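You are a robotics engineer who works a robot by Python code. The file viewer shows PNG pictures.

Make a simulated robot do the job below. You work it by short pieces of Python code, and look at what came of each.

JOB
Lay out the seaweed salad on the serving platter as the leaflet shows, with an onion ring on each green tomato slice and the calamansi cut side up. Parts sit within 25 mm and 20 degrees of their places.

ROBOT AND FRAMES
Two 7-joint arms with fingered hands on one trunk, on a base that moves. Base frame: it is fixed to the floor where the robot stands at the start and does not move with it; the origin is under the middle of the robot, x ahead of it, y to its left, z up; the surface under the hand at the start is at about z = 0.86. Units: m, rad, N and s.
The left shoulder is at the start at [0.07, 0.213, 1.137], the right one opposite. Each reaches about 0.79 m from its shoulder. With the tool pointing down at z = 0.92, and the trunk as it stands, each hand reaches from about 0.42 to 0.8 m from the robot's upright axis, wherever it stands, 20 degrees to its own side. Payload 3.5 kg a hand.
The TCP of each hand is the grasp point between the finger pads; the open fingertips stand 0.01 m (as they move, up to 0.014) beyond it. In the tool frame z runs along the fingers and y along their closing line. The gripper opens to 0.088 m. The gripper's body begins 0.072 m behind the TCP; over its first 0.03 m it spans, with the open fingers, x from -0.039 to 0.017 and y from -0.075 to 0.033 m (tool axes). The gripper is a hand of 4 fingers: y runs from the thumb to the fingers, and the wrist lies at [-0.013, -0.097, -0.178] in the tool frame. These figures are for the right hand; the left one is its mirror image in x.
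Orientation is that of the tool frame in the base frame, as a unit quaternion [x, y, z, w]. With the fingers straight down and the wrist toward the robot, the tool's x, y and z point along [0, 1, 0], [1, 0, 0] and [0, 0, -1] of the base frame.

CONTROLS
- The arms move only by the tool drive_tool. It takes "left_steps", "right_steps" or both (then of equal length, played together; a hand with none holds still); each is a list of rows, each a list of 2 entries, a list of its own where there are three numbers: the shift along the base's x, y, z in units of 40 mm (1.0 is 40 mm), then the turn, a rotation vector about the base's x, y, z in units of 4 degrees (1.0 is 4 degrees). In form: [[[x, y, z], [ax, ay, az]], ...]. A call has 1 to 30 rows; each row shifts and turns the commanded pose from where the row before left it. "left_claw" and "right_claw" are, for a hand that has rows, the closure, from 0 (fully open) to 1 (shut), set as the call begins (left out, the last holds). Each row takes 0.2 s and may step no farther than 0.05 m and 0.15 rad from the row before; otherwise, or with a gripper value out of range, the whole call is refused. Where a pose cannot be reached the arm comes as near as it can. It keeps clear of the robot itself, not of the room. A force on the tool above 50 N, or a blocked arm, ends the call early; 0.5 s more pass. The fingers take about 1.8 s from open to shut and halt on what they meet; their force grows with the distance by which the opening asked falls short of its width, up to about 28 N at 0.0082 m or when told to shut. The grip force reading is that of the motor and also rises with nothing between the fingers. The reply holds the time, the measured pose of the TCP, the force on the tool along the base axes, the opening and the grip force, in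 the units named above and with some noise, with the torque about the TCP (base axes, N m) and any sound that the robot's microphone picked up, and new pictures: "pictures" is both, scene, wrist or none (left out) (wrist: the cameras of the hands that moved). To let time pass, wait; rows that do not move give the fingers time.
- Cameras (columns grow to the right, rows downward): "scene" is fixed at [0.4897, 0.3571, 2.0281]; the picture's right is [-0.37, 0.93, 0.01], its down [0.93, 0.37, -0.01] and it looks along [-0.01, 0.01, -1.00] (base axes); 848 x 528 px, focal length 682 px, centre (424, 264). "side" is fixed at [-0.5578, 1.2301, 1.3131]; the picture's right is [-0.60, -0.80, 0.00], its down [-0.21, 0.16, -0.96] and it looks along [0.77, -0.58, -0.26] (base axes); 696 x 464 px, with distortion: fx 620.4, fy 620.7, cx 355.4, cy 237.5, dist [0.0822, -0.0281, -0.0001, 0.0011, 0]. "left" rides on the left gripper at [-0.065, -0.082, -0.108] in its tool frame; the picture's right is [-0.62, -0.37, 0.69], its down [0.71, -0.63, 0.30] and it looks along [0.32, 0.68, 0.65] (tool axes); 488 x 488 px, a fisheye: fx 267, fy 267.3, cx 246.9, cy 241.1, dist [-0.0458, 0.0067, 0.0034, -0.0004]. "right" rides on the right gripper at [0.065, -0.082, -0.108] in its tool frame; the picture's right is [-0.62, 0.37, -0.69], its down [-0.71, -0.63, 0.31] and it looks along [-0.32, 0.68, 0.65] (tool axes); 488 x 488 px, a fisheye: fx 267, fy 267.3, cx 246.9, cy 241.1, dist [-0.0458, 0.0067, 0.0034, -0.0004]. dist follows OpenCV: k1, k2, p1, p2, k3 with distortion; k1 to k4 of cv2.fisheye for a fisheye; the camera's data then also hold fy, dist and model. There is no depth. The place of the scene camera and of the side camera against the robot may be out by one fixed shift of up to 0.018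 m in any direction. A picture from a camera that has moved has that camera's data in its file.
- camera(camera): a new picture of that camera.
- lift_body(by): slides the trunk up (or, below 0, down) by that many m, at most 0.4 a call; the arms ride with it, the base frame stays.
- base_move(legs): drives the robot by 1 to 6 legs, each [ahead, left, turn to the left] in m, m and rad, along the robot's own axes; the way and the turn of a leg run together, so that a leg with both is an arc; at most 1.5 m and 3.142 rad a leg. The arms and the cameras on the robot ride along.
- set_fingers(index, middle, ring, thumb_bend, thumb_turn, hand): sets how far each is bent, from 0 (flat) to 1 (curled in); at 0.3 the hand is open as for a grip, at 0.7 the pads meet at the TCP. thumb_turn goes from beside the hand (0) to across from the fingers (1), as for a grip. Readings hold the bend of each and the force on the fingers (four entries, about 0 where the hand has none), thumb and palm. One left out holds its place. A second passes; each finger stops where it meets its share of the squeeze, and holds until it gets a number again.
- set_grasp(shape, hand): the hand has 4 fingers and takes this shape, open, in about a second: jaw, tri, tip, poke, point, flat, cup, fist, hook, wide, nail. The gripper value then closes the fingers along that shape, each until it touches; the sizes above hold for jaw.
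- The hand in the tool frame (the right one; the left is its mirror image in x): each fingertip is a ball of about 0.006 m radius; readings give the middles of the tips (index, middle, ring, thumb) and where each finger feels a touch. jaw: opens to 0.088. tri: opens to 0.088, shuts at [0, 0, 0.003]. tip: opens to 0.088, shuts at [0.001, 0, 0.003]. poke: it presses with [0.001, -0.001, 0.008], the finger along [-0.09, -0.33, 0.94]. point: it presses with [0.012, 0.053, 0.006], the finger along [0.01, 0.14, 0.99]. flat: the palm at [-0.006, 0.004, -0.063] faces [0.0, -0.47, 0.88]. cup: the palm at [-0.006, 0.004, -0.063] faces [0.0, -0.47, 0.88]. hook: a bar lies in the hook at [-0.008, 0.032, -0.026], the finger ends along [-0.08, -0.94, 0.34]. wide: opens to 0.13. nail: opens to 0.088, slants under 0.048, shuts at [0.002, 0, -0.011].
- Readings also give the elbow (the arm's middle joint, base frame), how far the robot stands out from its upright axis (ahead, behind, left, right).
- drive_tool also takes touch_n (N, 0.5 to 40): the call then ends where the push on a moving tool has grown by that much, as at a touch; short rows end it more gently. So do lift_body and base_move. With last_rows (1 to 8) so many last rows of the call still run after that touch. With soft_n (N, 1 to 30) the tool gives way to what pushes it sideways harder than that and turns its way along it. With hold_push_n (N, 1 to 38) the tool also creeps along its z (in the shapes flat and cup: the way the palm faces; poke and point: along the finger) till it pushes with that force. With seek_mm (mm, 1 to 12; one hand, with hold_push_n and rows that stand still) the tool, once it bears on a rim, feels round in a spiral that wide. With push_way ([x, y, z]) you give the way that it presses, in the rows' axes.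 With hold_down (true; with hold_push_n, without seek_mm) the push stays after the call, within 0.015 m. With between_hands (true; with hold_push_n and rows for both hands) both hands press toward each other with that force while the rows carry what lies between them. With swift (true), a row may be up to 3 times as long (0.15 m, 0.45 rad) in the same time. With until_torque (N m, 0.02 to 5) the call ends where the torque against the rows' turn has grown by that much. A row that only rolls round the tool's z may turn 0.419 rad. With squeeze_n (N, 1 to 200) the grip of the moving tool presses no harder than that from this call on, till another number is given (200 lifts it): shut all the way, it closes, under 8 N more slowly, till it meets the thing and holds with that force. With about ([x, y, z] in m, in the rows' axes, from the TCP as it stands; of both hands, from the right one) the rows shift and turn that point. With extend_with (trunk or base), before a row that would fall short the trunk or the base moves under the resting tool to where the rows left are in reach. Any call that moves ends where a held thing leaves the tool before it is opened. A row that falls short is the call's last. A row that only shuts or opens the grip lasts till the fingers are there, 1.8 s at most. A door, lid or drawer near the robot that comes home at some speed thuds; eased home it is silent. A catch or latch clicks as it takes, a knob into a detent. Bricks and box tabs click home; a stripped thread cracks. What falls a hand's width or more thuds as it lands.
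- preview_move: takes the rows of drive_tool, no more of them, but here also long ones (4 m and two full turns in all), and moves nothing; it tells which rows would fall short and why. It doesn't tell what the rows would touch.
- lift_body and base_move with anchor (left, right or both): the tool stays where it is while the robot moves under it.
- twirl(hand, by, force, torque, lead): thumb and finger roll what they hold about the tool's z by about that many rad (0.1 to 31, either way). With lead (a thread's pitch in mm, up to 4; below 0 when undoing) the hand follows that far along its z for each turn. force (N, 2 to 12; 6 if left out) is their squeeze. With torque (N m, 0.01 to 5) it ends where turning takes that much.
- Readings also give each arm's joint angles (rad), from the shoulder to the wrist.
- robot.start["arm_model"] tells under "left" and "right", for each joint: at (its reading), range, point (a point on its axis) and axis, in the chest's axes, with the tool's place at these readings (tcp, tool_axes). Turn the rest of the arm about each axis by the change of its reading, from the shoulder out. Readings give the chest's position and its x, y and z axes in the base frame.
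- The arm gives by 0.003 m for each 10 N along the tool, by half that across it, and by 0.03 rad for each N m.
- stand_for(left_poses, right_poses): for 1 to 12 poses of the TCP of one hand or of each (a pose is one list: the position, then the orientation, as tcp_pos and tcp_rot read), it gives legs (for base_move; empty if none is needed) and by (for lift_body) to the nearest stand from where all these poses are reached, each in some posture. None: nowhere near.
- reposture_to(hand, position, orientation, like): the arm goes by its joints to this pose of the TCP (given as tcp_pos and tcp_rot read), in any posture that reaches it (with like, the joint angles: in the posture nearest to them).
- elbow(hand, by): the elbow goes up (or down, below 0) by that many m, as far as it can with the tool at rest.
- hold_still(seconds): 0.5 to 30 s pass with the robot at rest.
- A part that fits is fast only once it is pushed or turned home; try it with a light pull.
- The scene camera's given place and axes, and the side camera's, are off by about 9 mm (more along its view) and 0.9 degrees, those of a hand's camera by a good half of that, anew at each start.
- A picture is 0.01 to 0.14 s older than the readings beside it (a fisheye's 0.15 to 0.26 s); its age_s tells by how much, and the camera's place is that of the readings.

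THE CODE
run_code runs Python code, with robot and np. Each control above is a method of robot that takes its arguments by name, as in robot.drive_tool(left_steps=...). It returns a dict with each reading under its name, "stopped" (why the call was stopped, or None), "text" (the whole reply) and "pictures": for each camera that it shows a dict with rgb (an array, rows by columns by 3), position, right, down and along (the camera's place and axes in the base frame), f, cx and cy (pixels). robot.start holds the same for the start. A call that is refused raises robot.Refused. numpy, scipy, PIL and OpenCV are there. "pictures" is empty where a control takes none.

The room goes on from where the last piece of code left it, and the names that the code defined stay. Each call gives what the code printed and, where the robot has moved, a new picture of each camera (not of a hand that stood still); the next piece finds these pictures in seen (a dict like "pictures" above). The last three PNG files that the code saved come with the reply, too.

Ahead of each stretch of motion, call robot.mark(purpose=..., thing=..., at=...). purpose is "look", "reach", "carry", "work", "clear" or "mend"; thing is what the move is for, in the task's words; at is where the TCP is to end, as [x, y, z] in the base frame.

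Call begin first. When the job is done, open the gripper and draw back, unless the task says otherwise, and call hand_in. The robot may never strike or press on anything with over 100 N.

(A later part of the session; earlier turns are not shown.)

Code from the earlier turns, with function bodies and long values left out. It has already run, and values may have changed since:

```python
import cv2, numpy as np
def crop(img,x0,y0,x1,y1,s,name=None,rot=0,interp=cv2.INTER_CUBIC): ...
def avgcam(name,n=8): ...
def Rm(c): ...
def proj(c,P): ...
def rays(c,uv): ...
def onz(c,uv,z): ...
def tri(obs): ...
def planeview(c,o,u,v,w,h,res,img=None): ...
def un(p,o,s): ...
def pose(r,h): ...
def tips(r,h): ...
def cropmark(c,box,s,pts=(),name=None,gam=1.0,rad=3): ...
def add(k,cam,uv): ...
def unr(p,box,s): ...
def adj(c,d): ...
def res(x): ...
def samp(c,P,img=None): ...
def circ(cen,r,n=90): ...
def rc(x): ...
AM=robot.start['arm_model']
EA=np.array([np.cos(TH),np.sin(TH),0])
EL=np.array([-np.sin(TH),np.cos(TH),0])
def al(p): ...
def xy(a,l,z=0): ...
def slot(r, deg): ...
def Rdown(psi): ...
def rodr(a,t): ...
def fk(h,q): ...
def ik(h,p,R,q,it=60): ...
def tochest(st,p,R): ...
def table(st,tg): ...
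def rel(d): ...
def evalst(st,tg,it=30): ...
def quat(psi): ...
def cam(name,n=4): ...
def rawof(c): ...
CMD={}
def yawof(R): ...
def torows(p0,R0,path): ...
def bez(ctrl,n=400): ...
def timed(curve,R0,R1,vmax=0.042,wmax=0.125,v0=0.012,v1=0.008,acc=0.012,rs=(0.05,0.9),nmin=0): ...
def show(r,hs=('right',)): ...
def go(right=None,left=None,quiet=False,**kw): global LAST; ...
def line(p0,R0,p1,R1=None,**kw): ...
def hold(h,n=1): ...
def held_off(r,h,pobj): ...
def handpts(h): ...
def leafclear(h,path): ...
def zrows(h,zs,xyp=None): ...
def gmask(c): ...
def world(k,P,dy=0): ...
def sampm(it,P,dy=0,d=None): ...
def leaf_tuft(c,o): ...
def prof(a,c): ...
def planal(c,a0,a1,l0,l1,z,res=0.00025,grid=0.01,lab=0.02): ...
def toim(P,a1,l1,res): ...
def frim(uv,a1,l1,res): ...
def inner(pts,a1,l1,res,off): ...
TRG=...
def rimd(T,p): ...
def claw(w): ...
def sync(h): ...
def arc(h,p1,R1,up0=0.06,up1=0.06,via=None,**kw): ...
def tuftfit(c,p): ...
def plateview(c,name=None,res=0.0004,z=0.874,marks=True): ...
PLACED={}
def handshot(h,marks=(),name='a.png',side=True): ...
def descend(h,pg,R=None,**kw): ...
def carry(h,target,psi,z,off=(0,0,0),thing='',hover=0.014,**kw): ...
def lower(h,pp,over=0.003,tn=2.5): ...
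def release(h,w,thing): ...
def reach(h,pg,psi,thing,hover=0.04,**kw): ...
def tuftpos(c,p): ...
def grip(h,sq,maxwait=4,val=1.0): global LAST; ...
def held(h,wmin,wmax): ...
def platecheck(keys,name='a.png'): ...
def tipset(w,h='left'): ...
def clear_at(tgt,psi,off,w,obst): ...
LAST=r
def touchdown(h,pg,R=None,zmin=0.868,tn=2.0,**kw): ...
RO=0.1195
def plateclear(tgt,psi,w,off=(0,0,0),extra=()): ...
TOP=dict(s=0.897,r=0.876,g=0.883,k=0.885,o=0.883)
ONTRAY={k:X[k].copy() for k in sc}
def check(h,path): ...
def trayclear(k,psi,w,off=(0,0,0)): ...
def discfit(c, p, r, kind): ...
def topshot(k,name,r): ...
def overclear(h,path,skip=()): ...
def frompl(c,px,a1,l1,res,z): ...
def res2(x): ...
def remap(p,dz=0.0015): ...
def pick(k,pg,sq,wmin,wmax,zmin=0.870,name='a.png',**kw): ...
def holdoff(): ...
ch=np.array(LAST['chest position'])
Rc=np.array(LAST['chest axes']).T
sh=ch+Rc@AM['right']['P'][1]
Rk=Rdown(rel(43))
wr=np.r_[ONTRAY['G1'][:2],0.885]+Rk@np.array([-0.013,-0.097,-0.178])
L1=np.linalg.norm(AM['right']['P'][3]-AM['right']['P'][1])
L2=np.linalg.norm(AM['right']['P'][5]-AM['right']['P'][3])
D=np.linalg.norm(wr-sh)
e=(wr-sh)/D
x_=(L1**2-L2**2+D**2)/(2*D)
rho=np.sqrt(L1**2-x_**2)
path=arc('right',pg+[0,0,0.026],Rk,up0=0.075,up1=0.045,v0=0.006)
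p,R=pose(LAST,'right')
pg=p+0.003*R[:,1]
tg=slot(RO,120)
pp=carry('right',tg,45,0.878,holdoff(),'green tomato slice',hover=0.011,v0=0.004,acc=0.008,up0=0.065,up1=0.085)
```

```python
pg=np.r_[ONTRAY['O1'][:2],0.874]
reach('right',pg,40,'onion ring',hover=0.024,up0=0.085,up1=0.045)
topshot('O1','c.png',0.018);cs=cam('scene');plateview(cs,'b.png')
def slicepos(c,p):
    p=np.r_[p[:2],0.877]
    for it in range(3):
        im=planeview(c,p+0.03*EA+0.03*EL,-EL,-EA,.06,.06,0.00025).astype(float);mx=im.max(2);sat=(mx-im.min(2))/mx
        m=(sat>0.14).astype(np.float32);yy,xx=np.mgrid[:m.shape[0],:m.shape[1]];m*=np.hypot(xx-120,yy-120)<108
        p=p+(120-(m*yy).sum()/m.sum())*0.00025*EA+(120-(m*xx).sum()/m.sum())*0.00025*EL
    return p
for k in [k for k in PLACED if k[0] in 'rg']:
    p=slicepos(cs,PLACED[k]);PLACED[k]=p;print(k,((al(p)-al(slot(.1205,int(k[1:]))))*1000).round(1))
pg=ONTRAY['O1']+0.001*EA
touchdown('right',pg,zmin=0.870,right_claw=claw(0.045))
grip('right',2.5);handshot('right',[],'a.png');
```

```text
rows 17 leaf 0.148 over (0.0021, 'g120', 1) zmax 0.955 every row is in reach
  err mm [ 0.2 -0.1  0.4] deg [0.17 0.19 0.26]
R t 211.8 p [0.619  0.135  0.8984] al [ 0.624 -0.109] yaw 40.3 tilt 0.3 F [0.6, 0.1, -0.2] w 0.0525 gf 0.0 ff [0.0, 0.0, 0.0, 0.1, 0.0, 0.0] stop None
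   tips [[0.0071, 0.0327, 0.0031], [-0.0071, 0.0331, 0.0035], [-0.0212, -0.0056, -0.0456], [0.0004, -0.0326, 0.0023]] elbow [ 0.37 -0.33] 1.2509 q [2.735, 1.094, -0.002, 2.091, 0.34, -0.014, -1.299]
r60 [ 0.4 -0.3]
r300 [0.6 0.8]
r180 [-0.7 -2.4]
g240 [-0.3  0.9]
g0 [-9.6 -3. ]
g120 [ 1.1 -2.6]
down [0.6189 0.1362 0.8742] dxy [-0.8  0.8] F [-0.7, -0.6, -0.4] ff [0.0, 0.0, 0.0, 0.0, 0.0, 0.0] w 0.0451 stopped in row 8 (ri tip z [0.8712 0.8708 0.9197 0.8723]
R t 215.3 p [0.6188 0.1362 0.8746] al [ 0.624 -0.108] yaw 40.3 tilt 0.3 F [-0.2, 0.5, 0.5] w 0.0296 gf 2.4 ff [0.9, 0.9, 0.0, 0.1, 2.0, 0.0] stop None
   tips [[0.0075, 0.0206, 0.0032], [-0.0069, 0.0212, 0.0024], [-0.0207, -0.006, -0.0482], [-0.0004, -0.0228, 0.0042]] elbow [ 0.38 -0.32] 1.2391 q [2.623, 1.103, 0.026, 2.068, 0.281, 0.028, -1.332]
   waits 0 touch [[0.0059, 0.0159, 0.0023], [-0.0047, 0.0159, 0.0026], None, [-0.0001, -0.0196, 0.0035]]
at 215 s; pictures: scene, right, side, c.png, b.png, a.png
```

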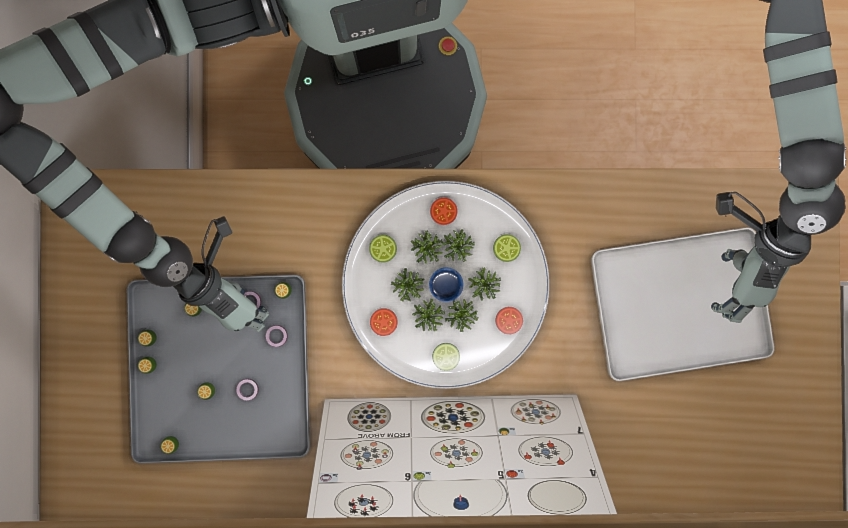

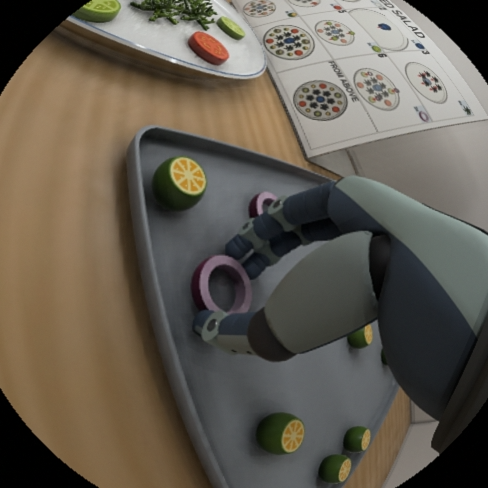

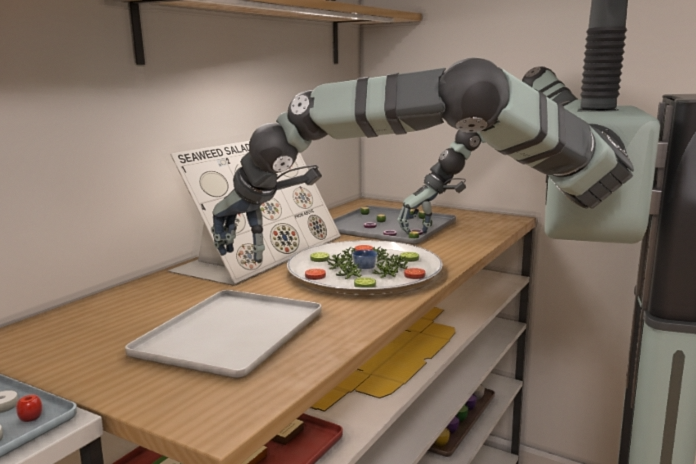

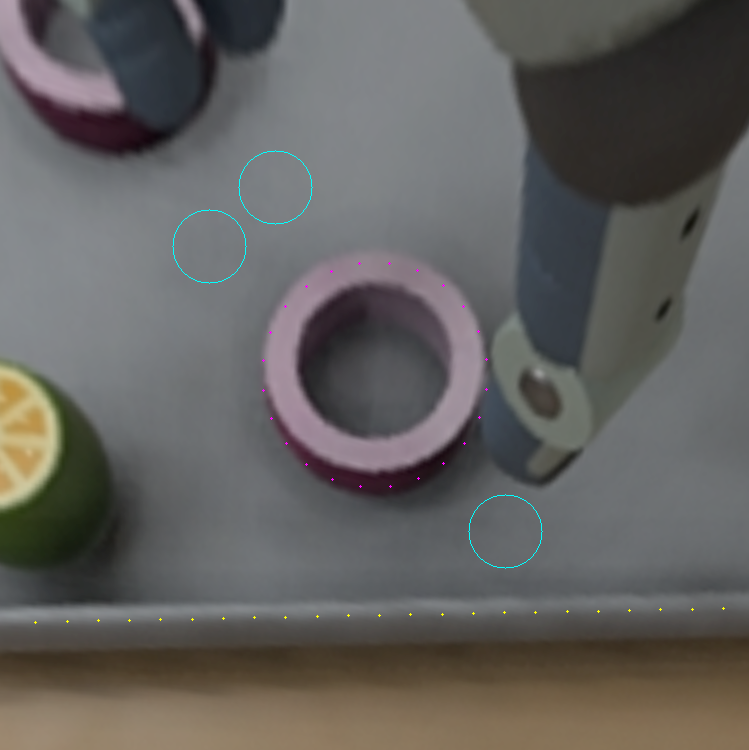

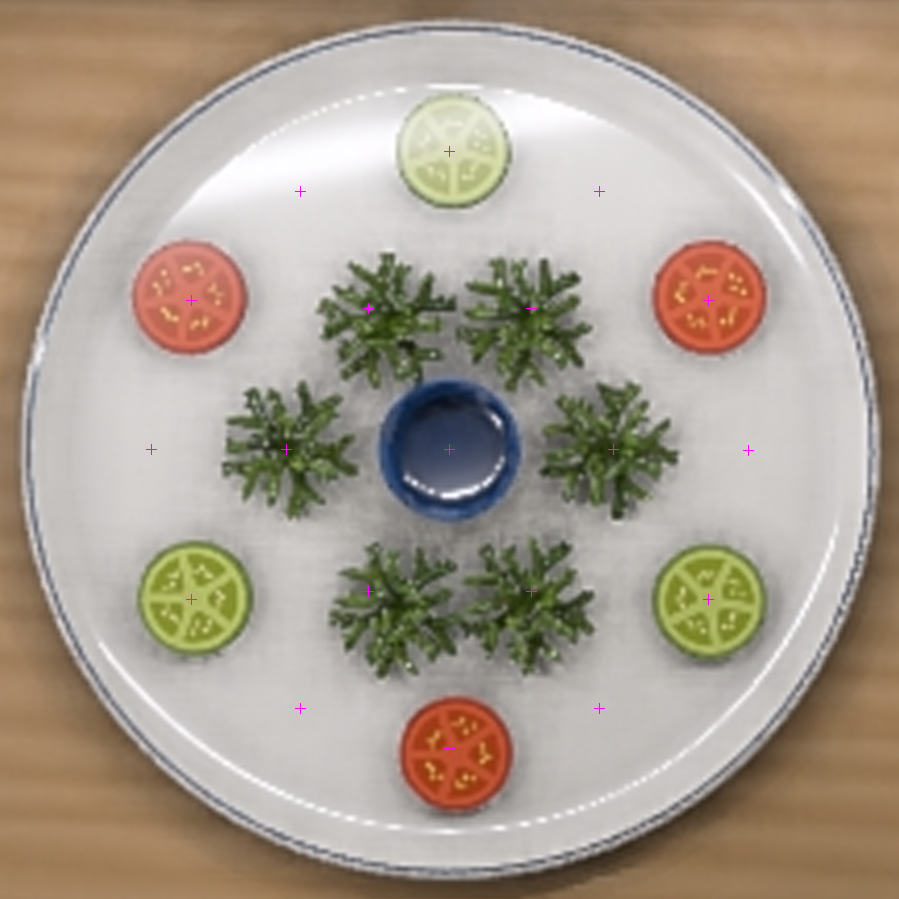

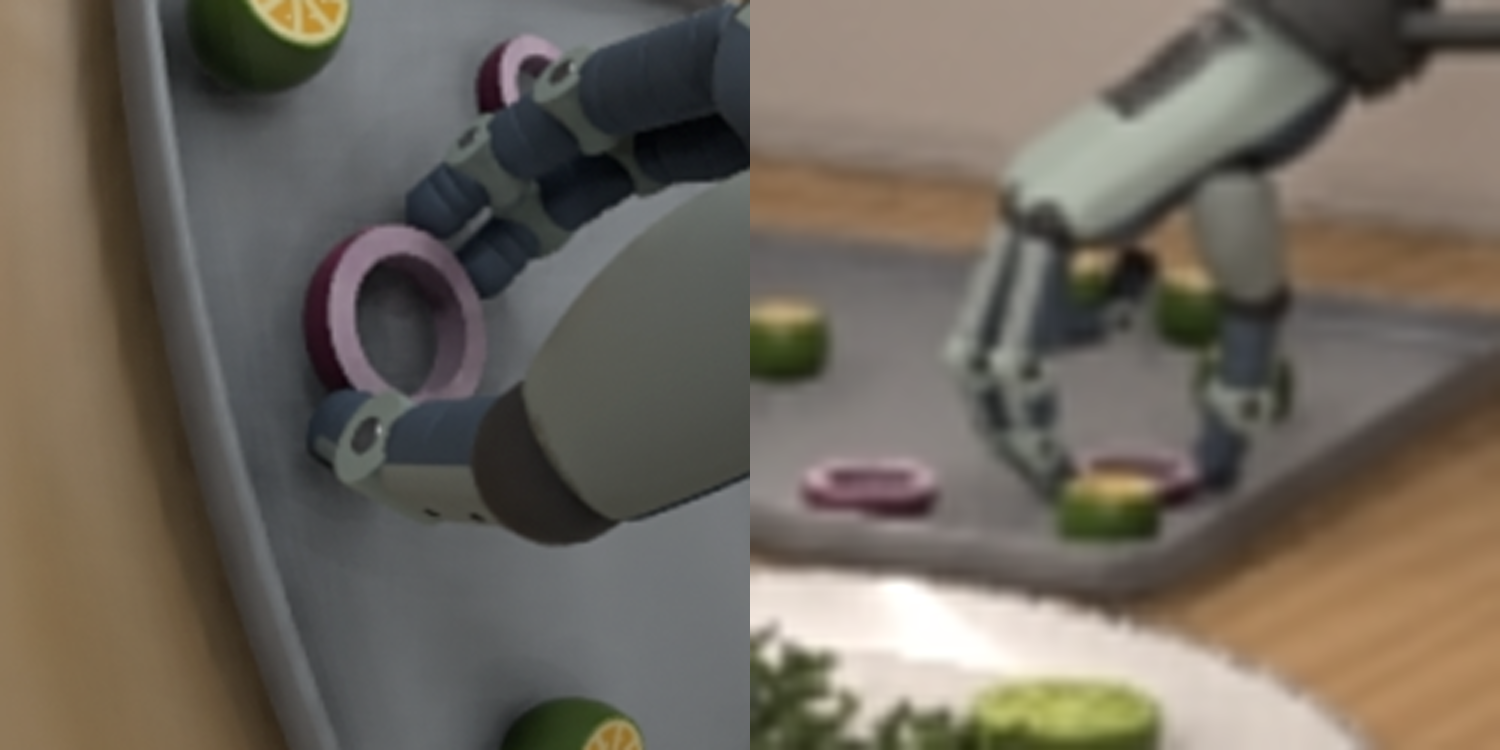

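```python
PLACED['g0']=slot(0.1195,0)+0.0003*EA-0.0016*EL+[0,0,0.0095]
assert held('right',0.02,0.04);ONTRAY.pop('O1')
tg=PLACED['g120'].copy();ZR=0.8875
off=holdoff();print(off)
sync('right');Rp=Rdown(rel(45));pp=np.r_[(tg-Rp@off)[:2],ZR]
robot.mark(purpose='carry',thing='onion ring',at=pp.round(3).tolist())
z0=CMD['right'][0][2];r=go(right=zrows('right',[z0+0.003,z0+0.008,z0+0.016]));print(r.get('right_touch'))
handshot('right',[],'a.png',side=False)
assert held('right',0.02,0.04)
pp=carry('right',tg,45,ZR,off,'onion ring',hover=0.011,v0=0.008,acc=0.008,up0=0.045,up1=0.07)
c=handshot('right',circ(tg,.0228,16),'b.png')
```

```text
[ 0.      -0.00045  0.     ]
  err mm [ 1.2  0.  -0.8] deg [ 0.14  0.08 -0.  ]
R t 216.4 p [0.62   0.1362 0.8898] al [ 0.626 -0.108] yaw 40.3 tilt 0.4 F [-0.6, 0.0, 0.4] w 0.0308 gf 2.3 ff [1.6, 1.1, 0.0, 0.0, 3.1, 0.1] stop None
   tips [[0.0077, 0.0202, 0.003], [-0.0072, 0.0199, 0.0028], [-0.0214, -0.0055, -0.0503], [-0.0005, -0.0223, 0.0027]] elbow [ 0.38 -0.32] 1.2495 q [2.697, 1.094, 0.002, 2.084, 0.312, 0.002, -1.311]
[[0.0067, 0.0161, 0.0027], [-0.0057, 0.0164, 0.0029], None, [-0.0001, -0.0168, 0.0019]]
rows 17 leaf 0.145 over (0.0045, 'g120', 16) zmax 0.960 every row is in reach
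  err mm [-0.9 -1.  -0.9] deg [-0.02 -0.11  0.2 ]
R t 221.1 p [0.3791 0.497  0.8976] al [0.539 0.317] yaw 45.2 tilt 0.1 F [0.3, 0.0, 0.6] w 0.0295 gf 2.4 ff [1.1, 1.4, 0.1, 0.0, 2.6, 0.1] stop None
   tips [[0.0066, 0.0202, 0.0032], [-0.0072, 0.0199, 0.0028], [-0.0214, -0.0055, -0.0503], [0.0004, -0.0219, 0.0037]] elbow [0.45 0.05] 1.2941 q [2.208, -0.206, 0.831, 1.77, 0.515, 0.18, -0.141]
   touch [[0.0058, 0.0158, 0.003], [-0.0055, 0.0172, 0.0038], None, [0.0004, -0.0176, 0.003]]
at 221 s; pictures: scene, right, side, a.png, b.png
```

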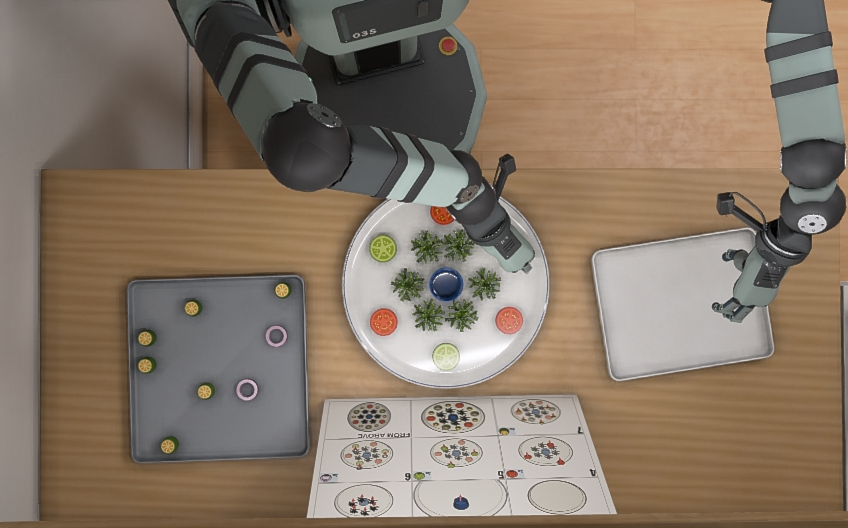

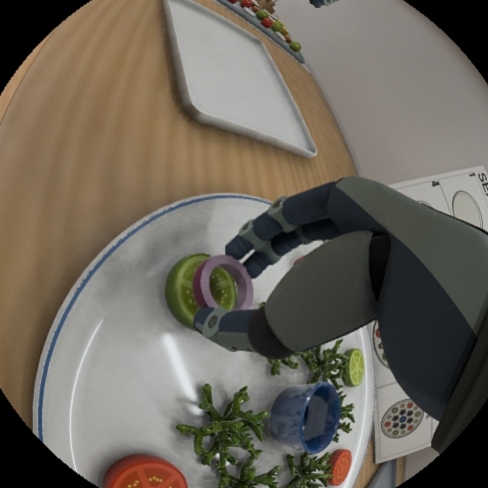

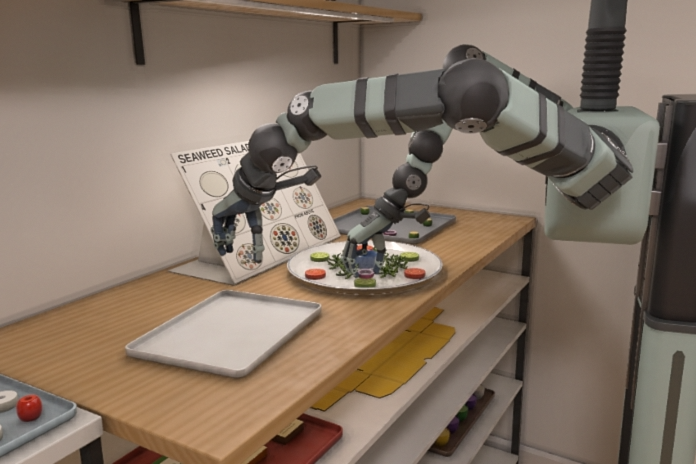

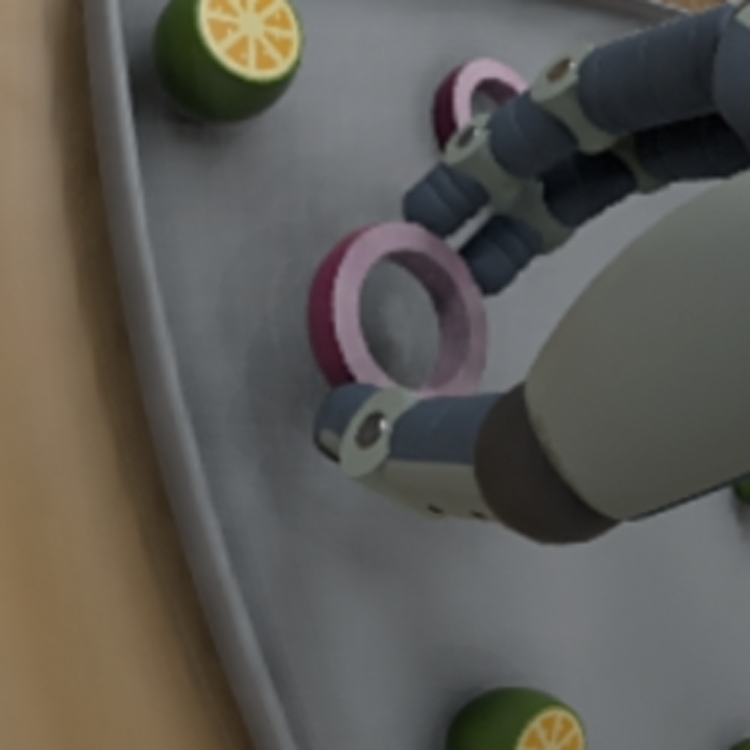

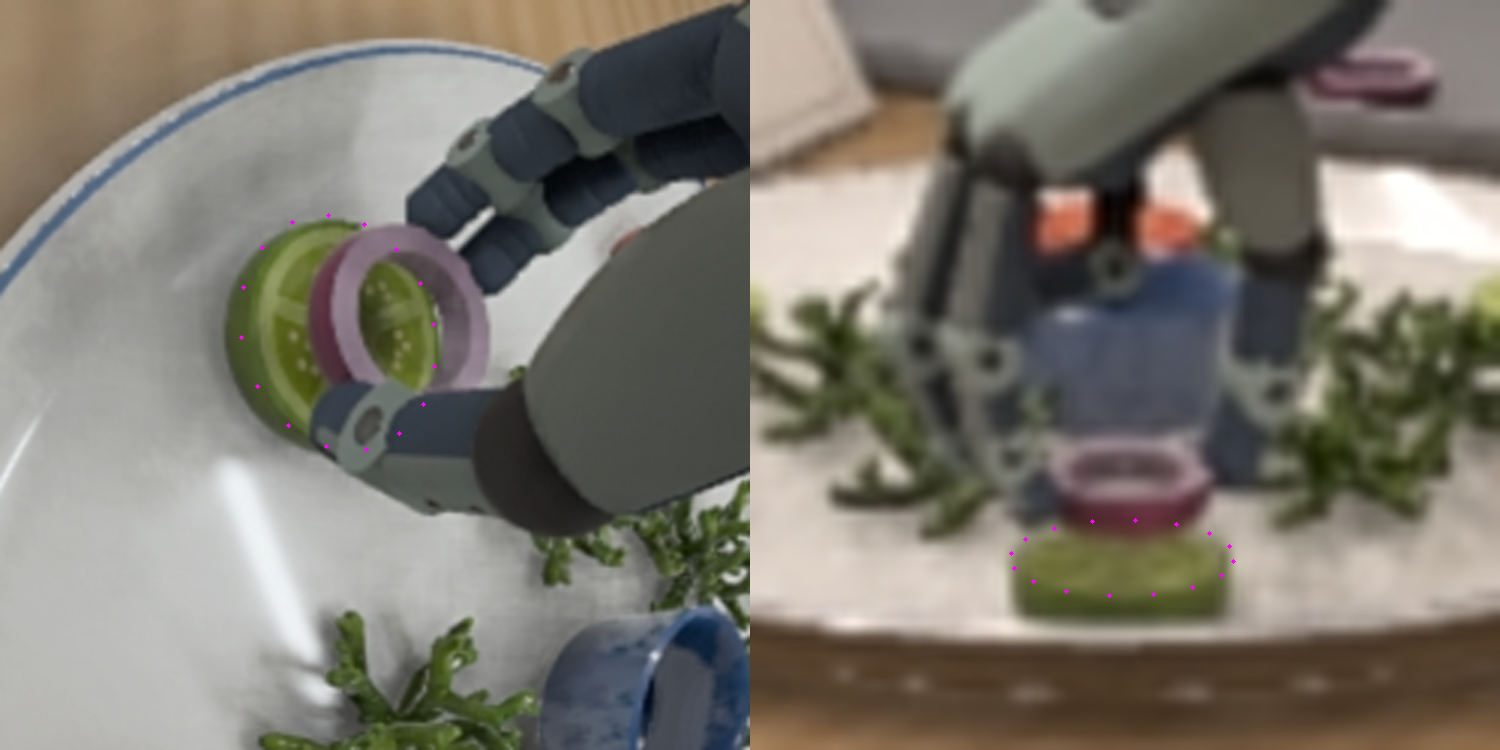

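```python
lower('right',pp,tn=1.5,over=0.003);release('right',0.047,'onion ring')
handshot('right',[],'a.png')
PLACED['o120']=tg+[0,0,0.0075];TOP['o']=0.885;TOP['g']=0.877
pg=np.r_[ONTRAY['O2'][:2],0.874]
SKIP=['g120']
reach('right',pg,20,'onion ring',hover=0.022,up0=0.075,up1=0.045);SKIP=[]
topshot('O2','c.png',0.018);cs=cam('scene');plateview(cs,'b.png');
```

```text
lowered [0.38   0.4988 0.8875] dxy [-0.   0.8  0. ] F [-0.2, 0.0, 0.4] ff [1.4, 1.2, 0.0, 0.0, 2.5, 0.0] w 0.0285 stopped in row 5 (ri
released w 0.0484 ff [0.0, 0.0, 0.0, 0.0, 0.0, 0.0] [0.38   0.4988 0.8874]
rows 16 leaf 0.085 over (0.005, 'o120', 0) zmax 0.955 every row is in reach
  err mm [ 0.4 -0.7  0.4] deg [-0.47  0.08  0.15]
R t 228.5 p [0.6555 0.1958 0.8964] al [ 0.681 -0.066] yaw 20.2 tilt 0.5 F [-0.5, -0.4, -0.1] w 0.0483 gf 0.1 ff [0.0, 0.0, 0.0, 0.0, 0.1, 0.1] stop None
   tips [[0.0065, 0.0284, 0.0037], [-0.0067, 0.0283, 0.0036], [-0.0205, -0.0054, -0.0473], [-0.0001, -0.0313, 0.0023]] elbow [ 0.44 -0.24] 1.2873 q [2.436, 0.756, 0.22, 1.995, 0.328, 0.199, -0.714]
at 228 s; pictures: scene, right, side, a.png, c.png, b.png
```

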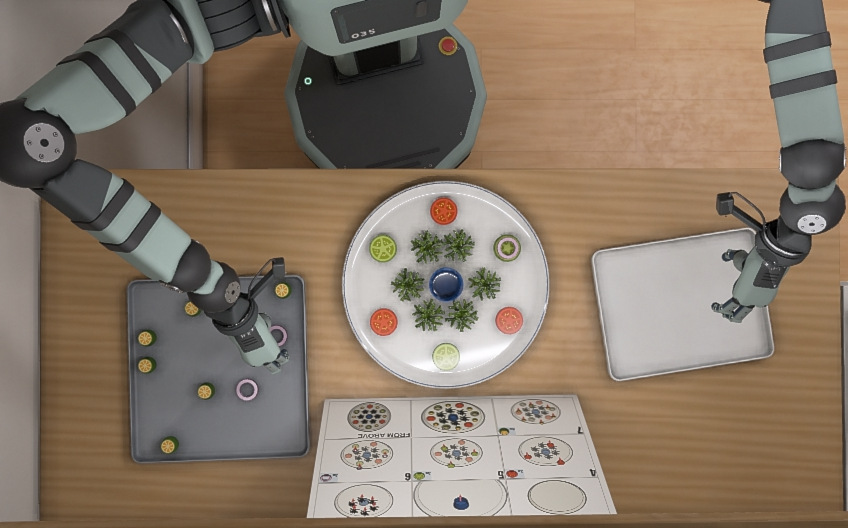

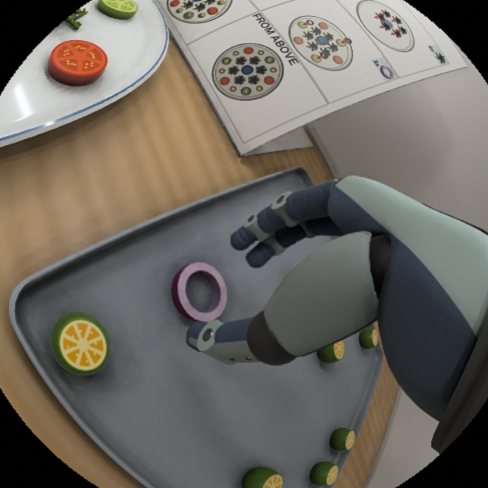

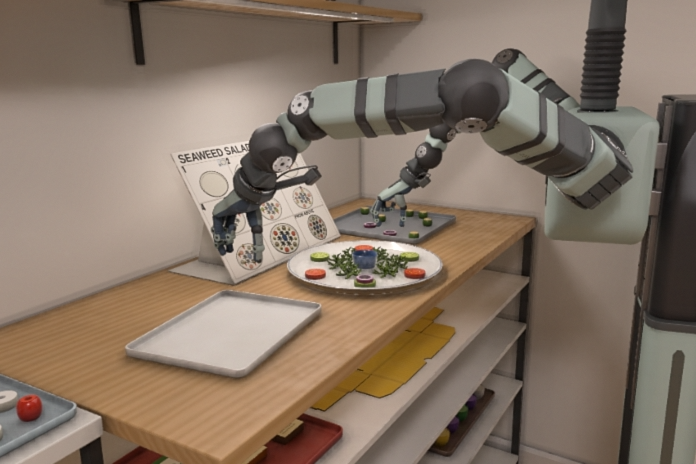

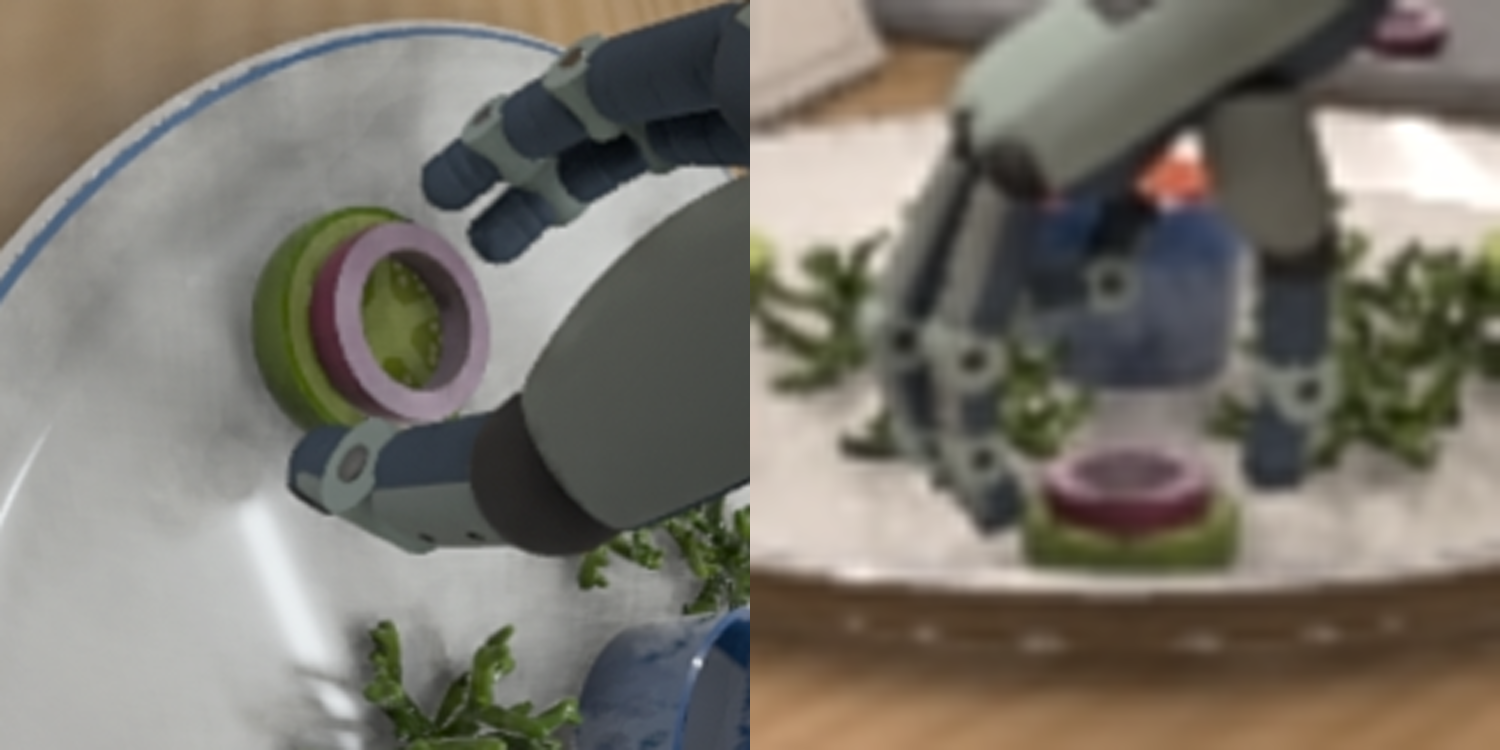

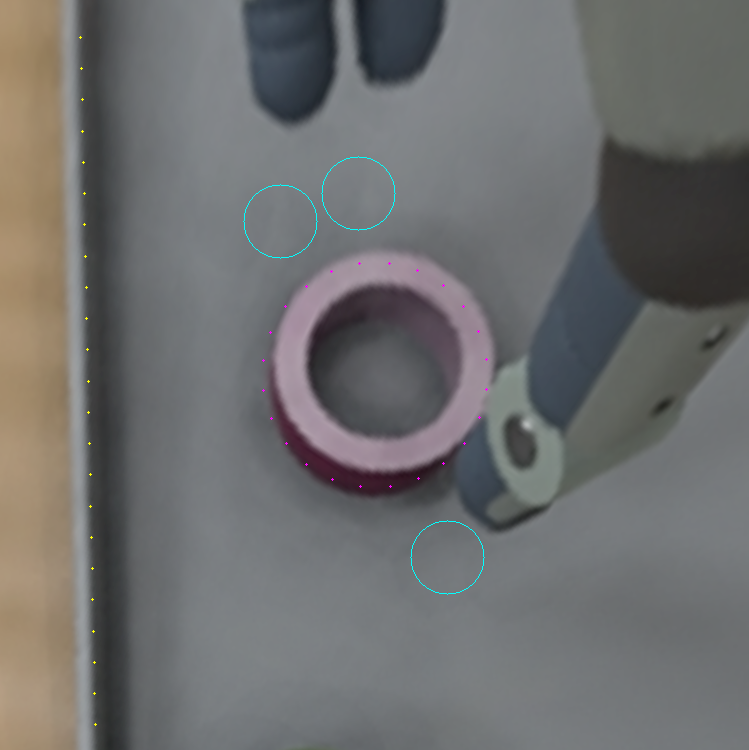

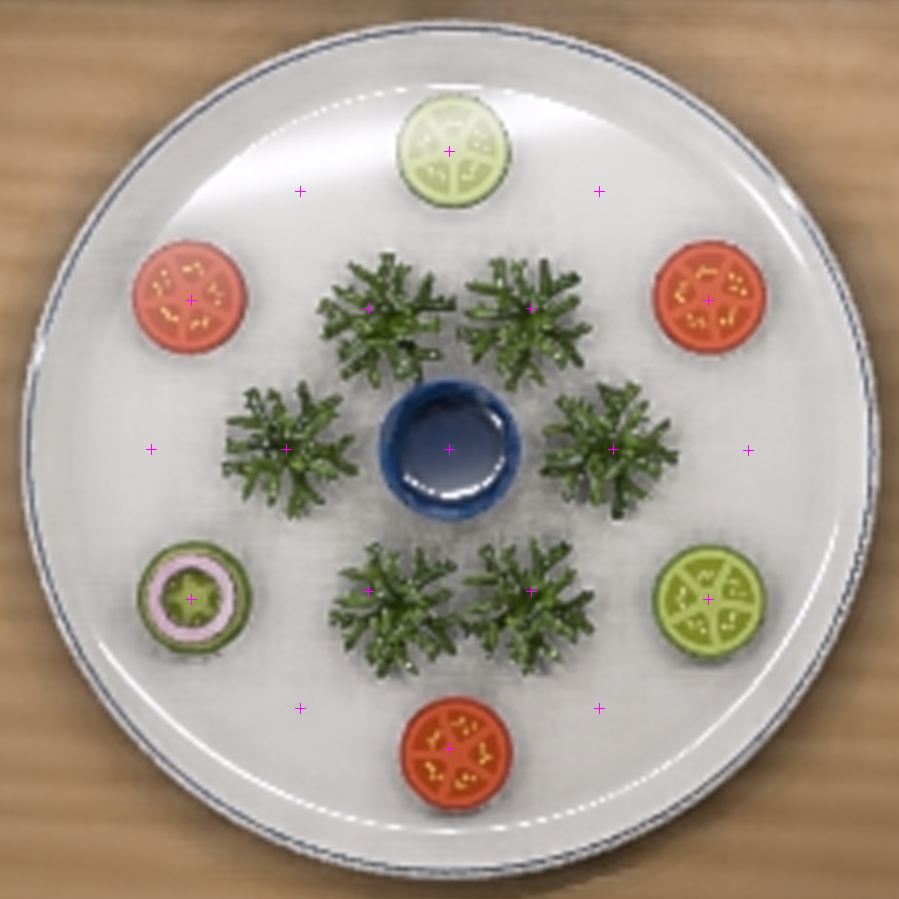

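```python
pg=ONTRAY['O2']+0.0012*EA-0.0008*EL
pick('O2',pg,2.5,0.02,0.04)
tg=PLACED['g240'].copy()
pp=carry('right',tg,14,ZR,holdoff(),'onion ring',hover=0.011,v0=0.003,acc=0.007,up0=0.06,up1=0.045)
c=handshot('right',circ(tg,.0228,16),'b.png')
assert held('right',0.02,0.04)
lower('right',pp,tn=1.5,over=0.003);release('right',0.047,'onion ring')
PLACED['o240']=tg+[0,0,0.0075]
pg=np.r_[ONTRAY['O3'][:2],0.874]
SKIP=['g240']
reach('right',pg,35,'onion ring',hover=0.022,up0=0.06,up1=0.045);SKIP=[]
topshot('O3','c.png',0.018);cs=cam('scene');plateview(cs,'a.png');
```

```text
down [0.6556 0.1968 0.8745] dxy [-0.9  0.6] F [0.8, 0.4, 0.0] ff [0.0, 0.0, 0.0, 0.1, 0.0, 0.0] w 0.046 stopped in row 8 (ri tip z [0.8706 0.8707 0.9219 0.8723]
R t 231.8 p [0.6556 0.1967 0.8747] al [ 0.681 -0.066] yaw 20.2 tilt 0.5 F [0.5, 0.3, 0.4] w 0.0305 gf 2.2 ff [1.4, 0.4, 0.1, 0.0, 2.1, 0.1] stop None
   tips [[0.0086, 0.0197, 0.003], [-0.0076, 0.0197, 0.0031], [-0.0204, -0.006, -0.0481], [-0.0008, -0.0241, 0.002]] elbow [ 0.45 -0.24] 1.2738 q [2.36, 0.754, 0.222, 1.972, 0.284, 0.237, -0.733]
   waits 0 touch [[0.0062, 0.0151, 0.0034], [-0.0066, 0.0139, 0.0029], None, [-0.0001, -0.0192, 0.003]]
rows 13 leaf 0.079 over (0.0105, 'g240', 12) zmax 0.939 every row is in reach
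  err mm [ 2.1 -0.1 -1.7] deg [ 0.36 -0.05 -0.1 ]
R t 235.3 p [0.4596 0.3079 0.8968] al [0.542 0.111] yaw 13.9 tilt 0.4 F [-0.2, 0.4, -0.5] w 0.0286 gf 2.3 ff [1.8, 0.5, 0.0, 0.0, 2.0, 0.0] stop None
   tips [[0.0067, 0.0192, 0.0037], [-0.0076, 0.0197, 0.0031], [-0.0213, -0.0047, -0.05], [0.0004, -0.0238, 0.0027]] elbow [ 0.44 -0.03] 1.3363 q [2.386, 0.033, 0.651, 2.349, 0.728, 0.449, 0.463]
   touch [[0.0058, 0.0143, 0.0041], [-0.0058, 0.0153, 0.0043], None, [0.0013, -0.0194, 0.0034]]
lowered [0.4572 0.308  0.8889] dxy [-0.3 -0.   1.4] F [-1.1, -0.1, 0.2] ff [1.8, 0.6, 0.0, 0.0, 2.2, 0.1] w 0.0286 stopped in row 5 (ri
released w 0.0467 ff [0.1, 0.1, 0.1, 0.0, 0.0, 0.0] [0.4571 0.308  0.889 ]
rows 14 leaf 0.072 over (0.0038, 'o240', 0) zmax 0.944 every row is in reach
  err mm [-1.  -0.2 -0.5] deg [-0.25 -0.05 -0.44]
R t 242.1 p [0.7536 0.1849 0.8955] al [ 0.768 -0.114] yaw 34.6 tilt 0.3 F [-0.2, -1.0, 0.9] w 0.0472 gf 0.1 ff [0.0, 0.0, 0.0, 0.0, 0.1, 0.0] stop None
   tips [[0.0082, 0.0286, 0.0041], [-0.0068, 0.0289, 0.0032], [-0.0213, -0.0062, -0.0468], [0.0005, -0.0301, 0.0027]] elbow [ 0.46 -0.24] 1.2492 q [2.236, 0.768, 0.23, 1.478, 0.113, -0.274, -1.058]
at 242 s; pictures: scene, right, side, b.png, c.png, a.png
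```

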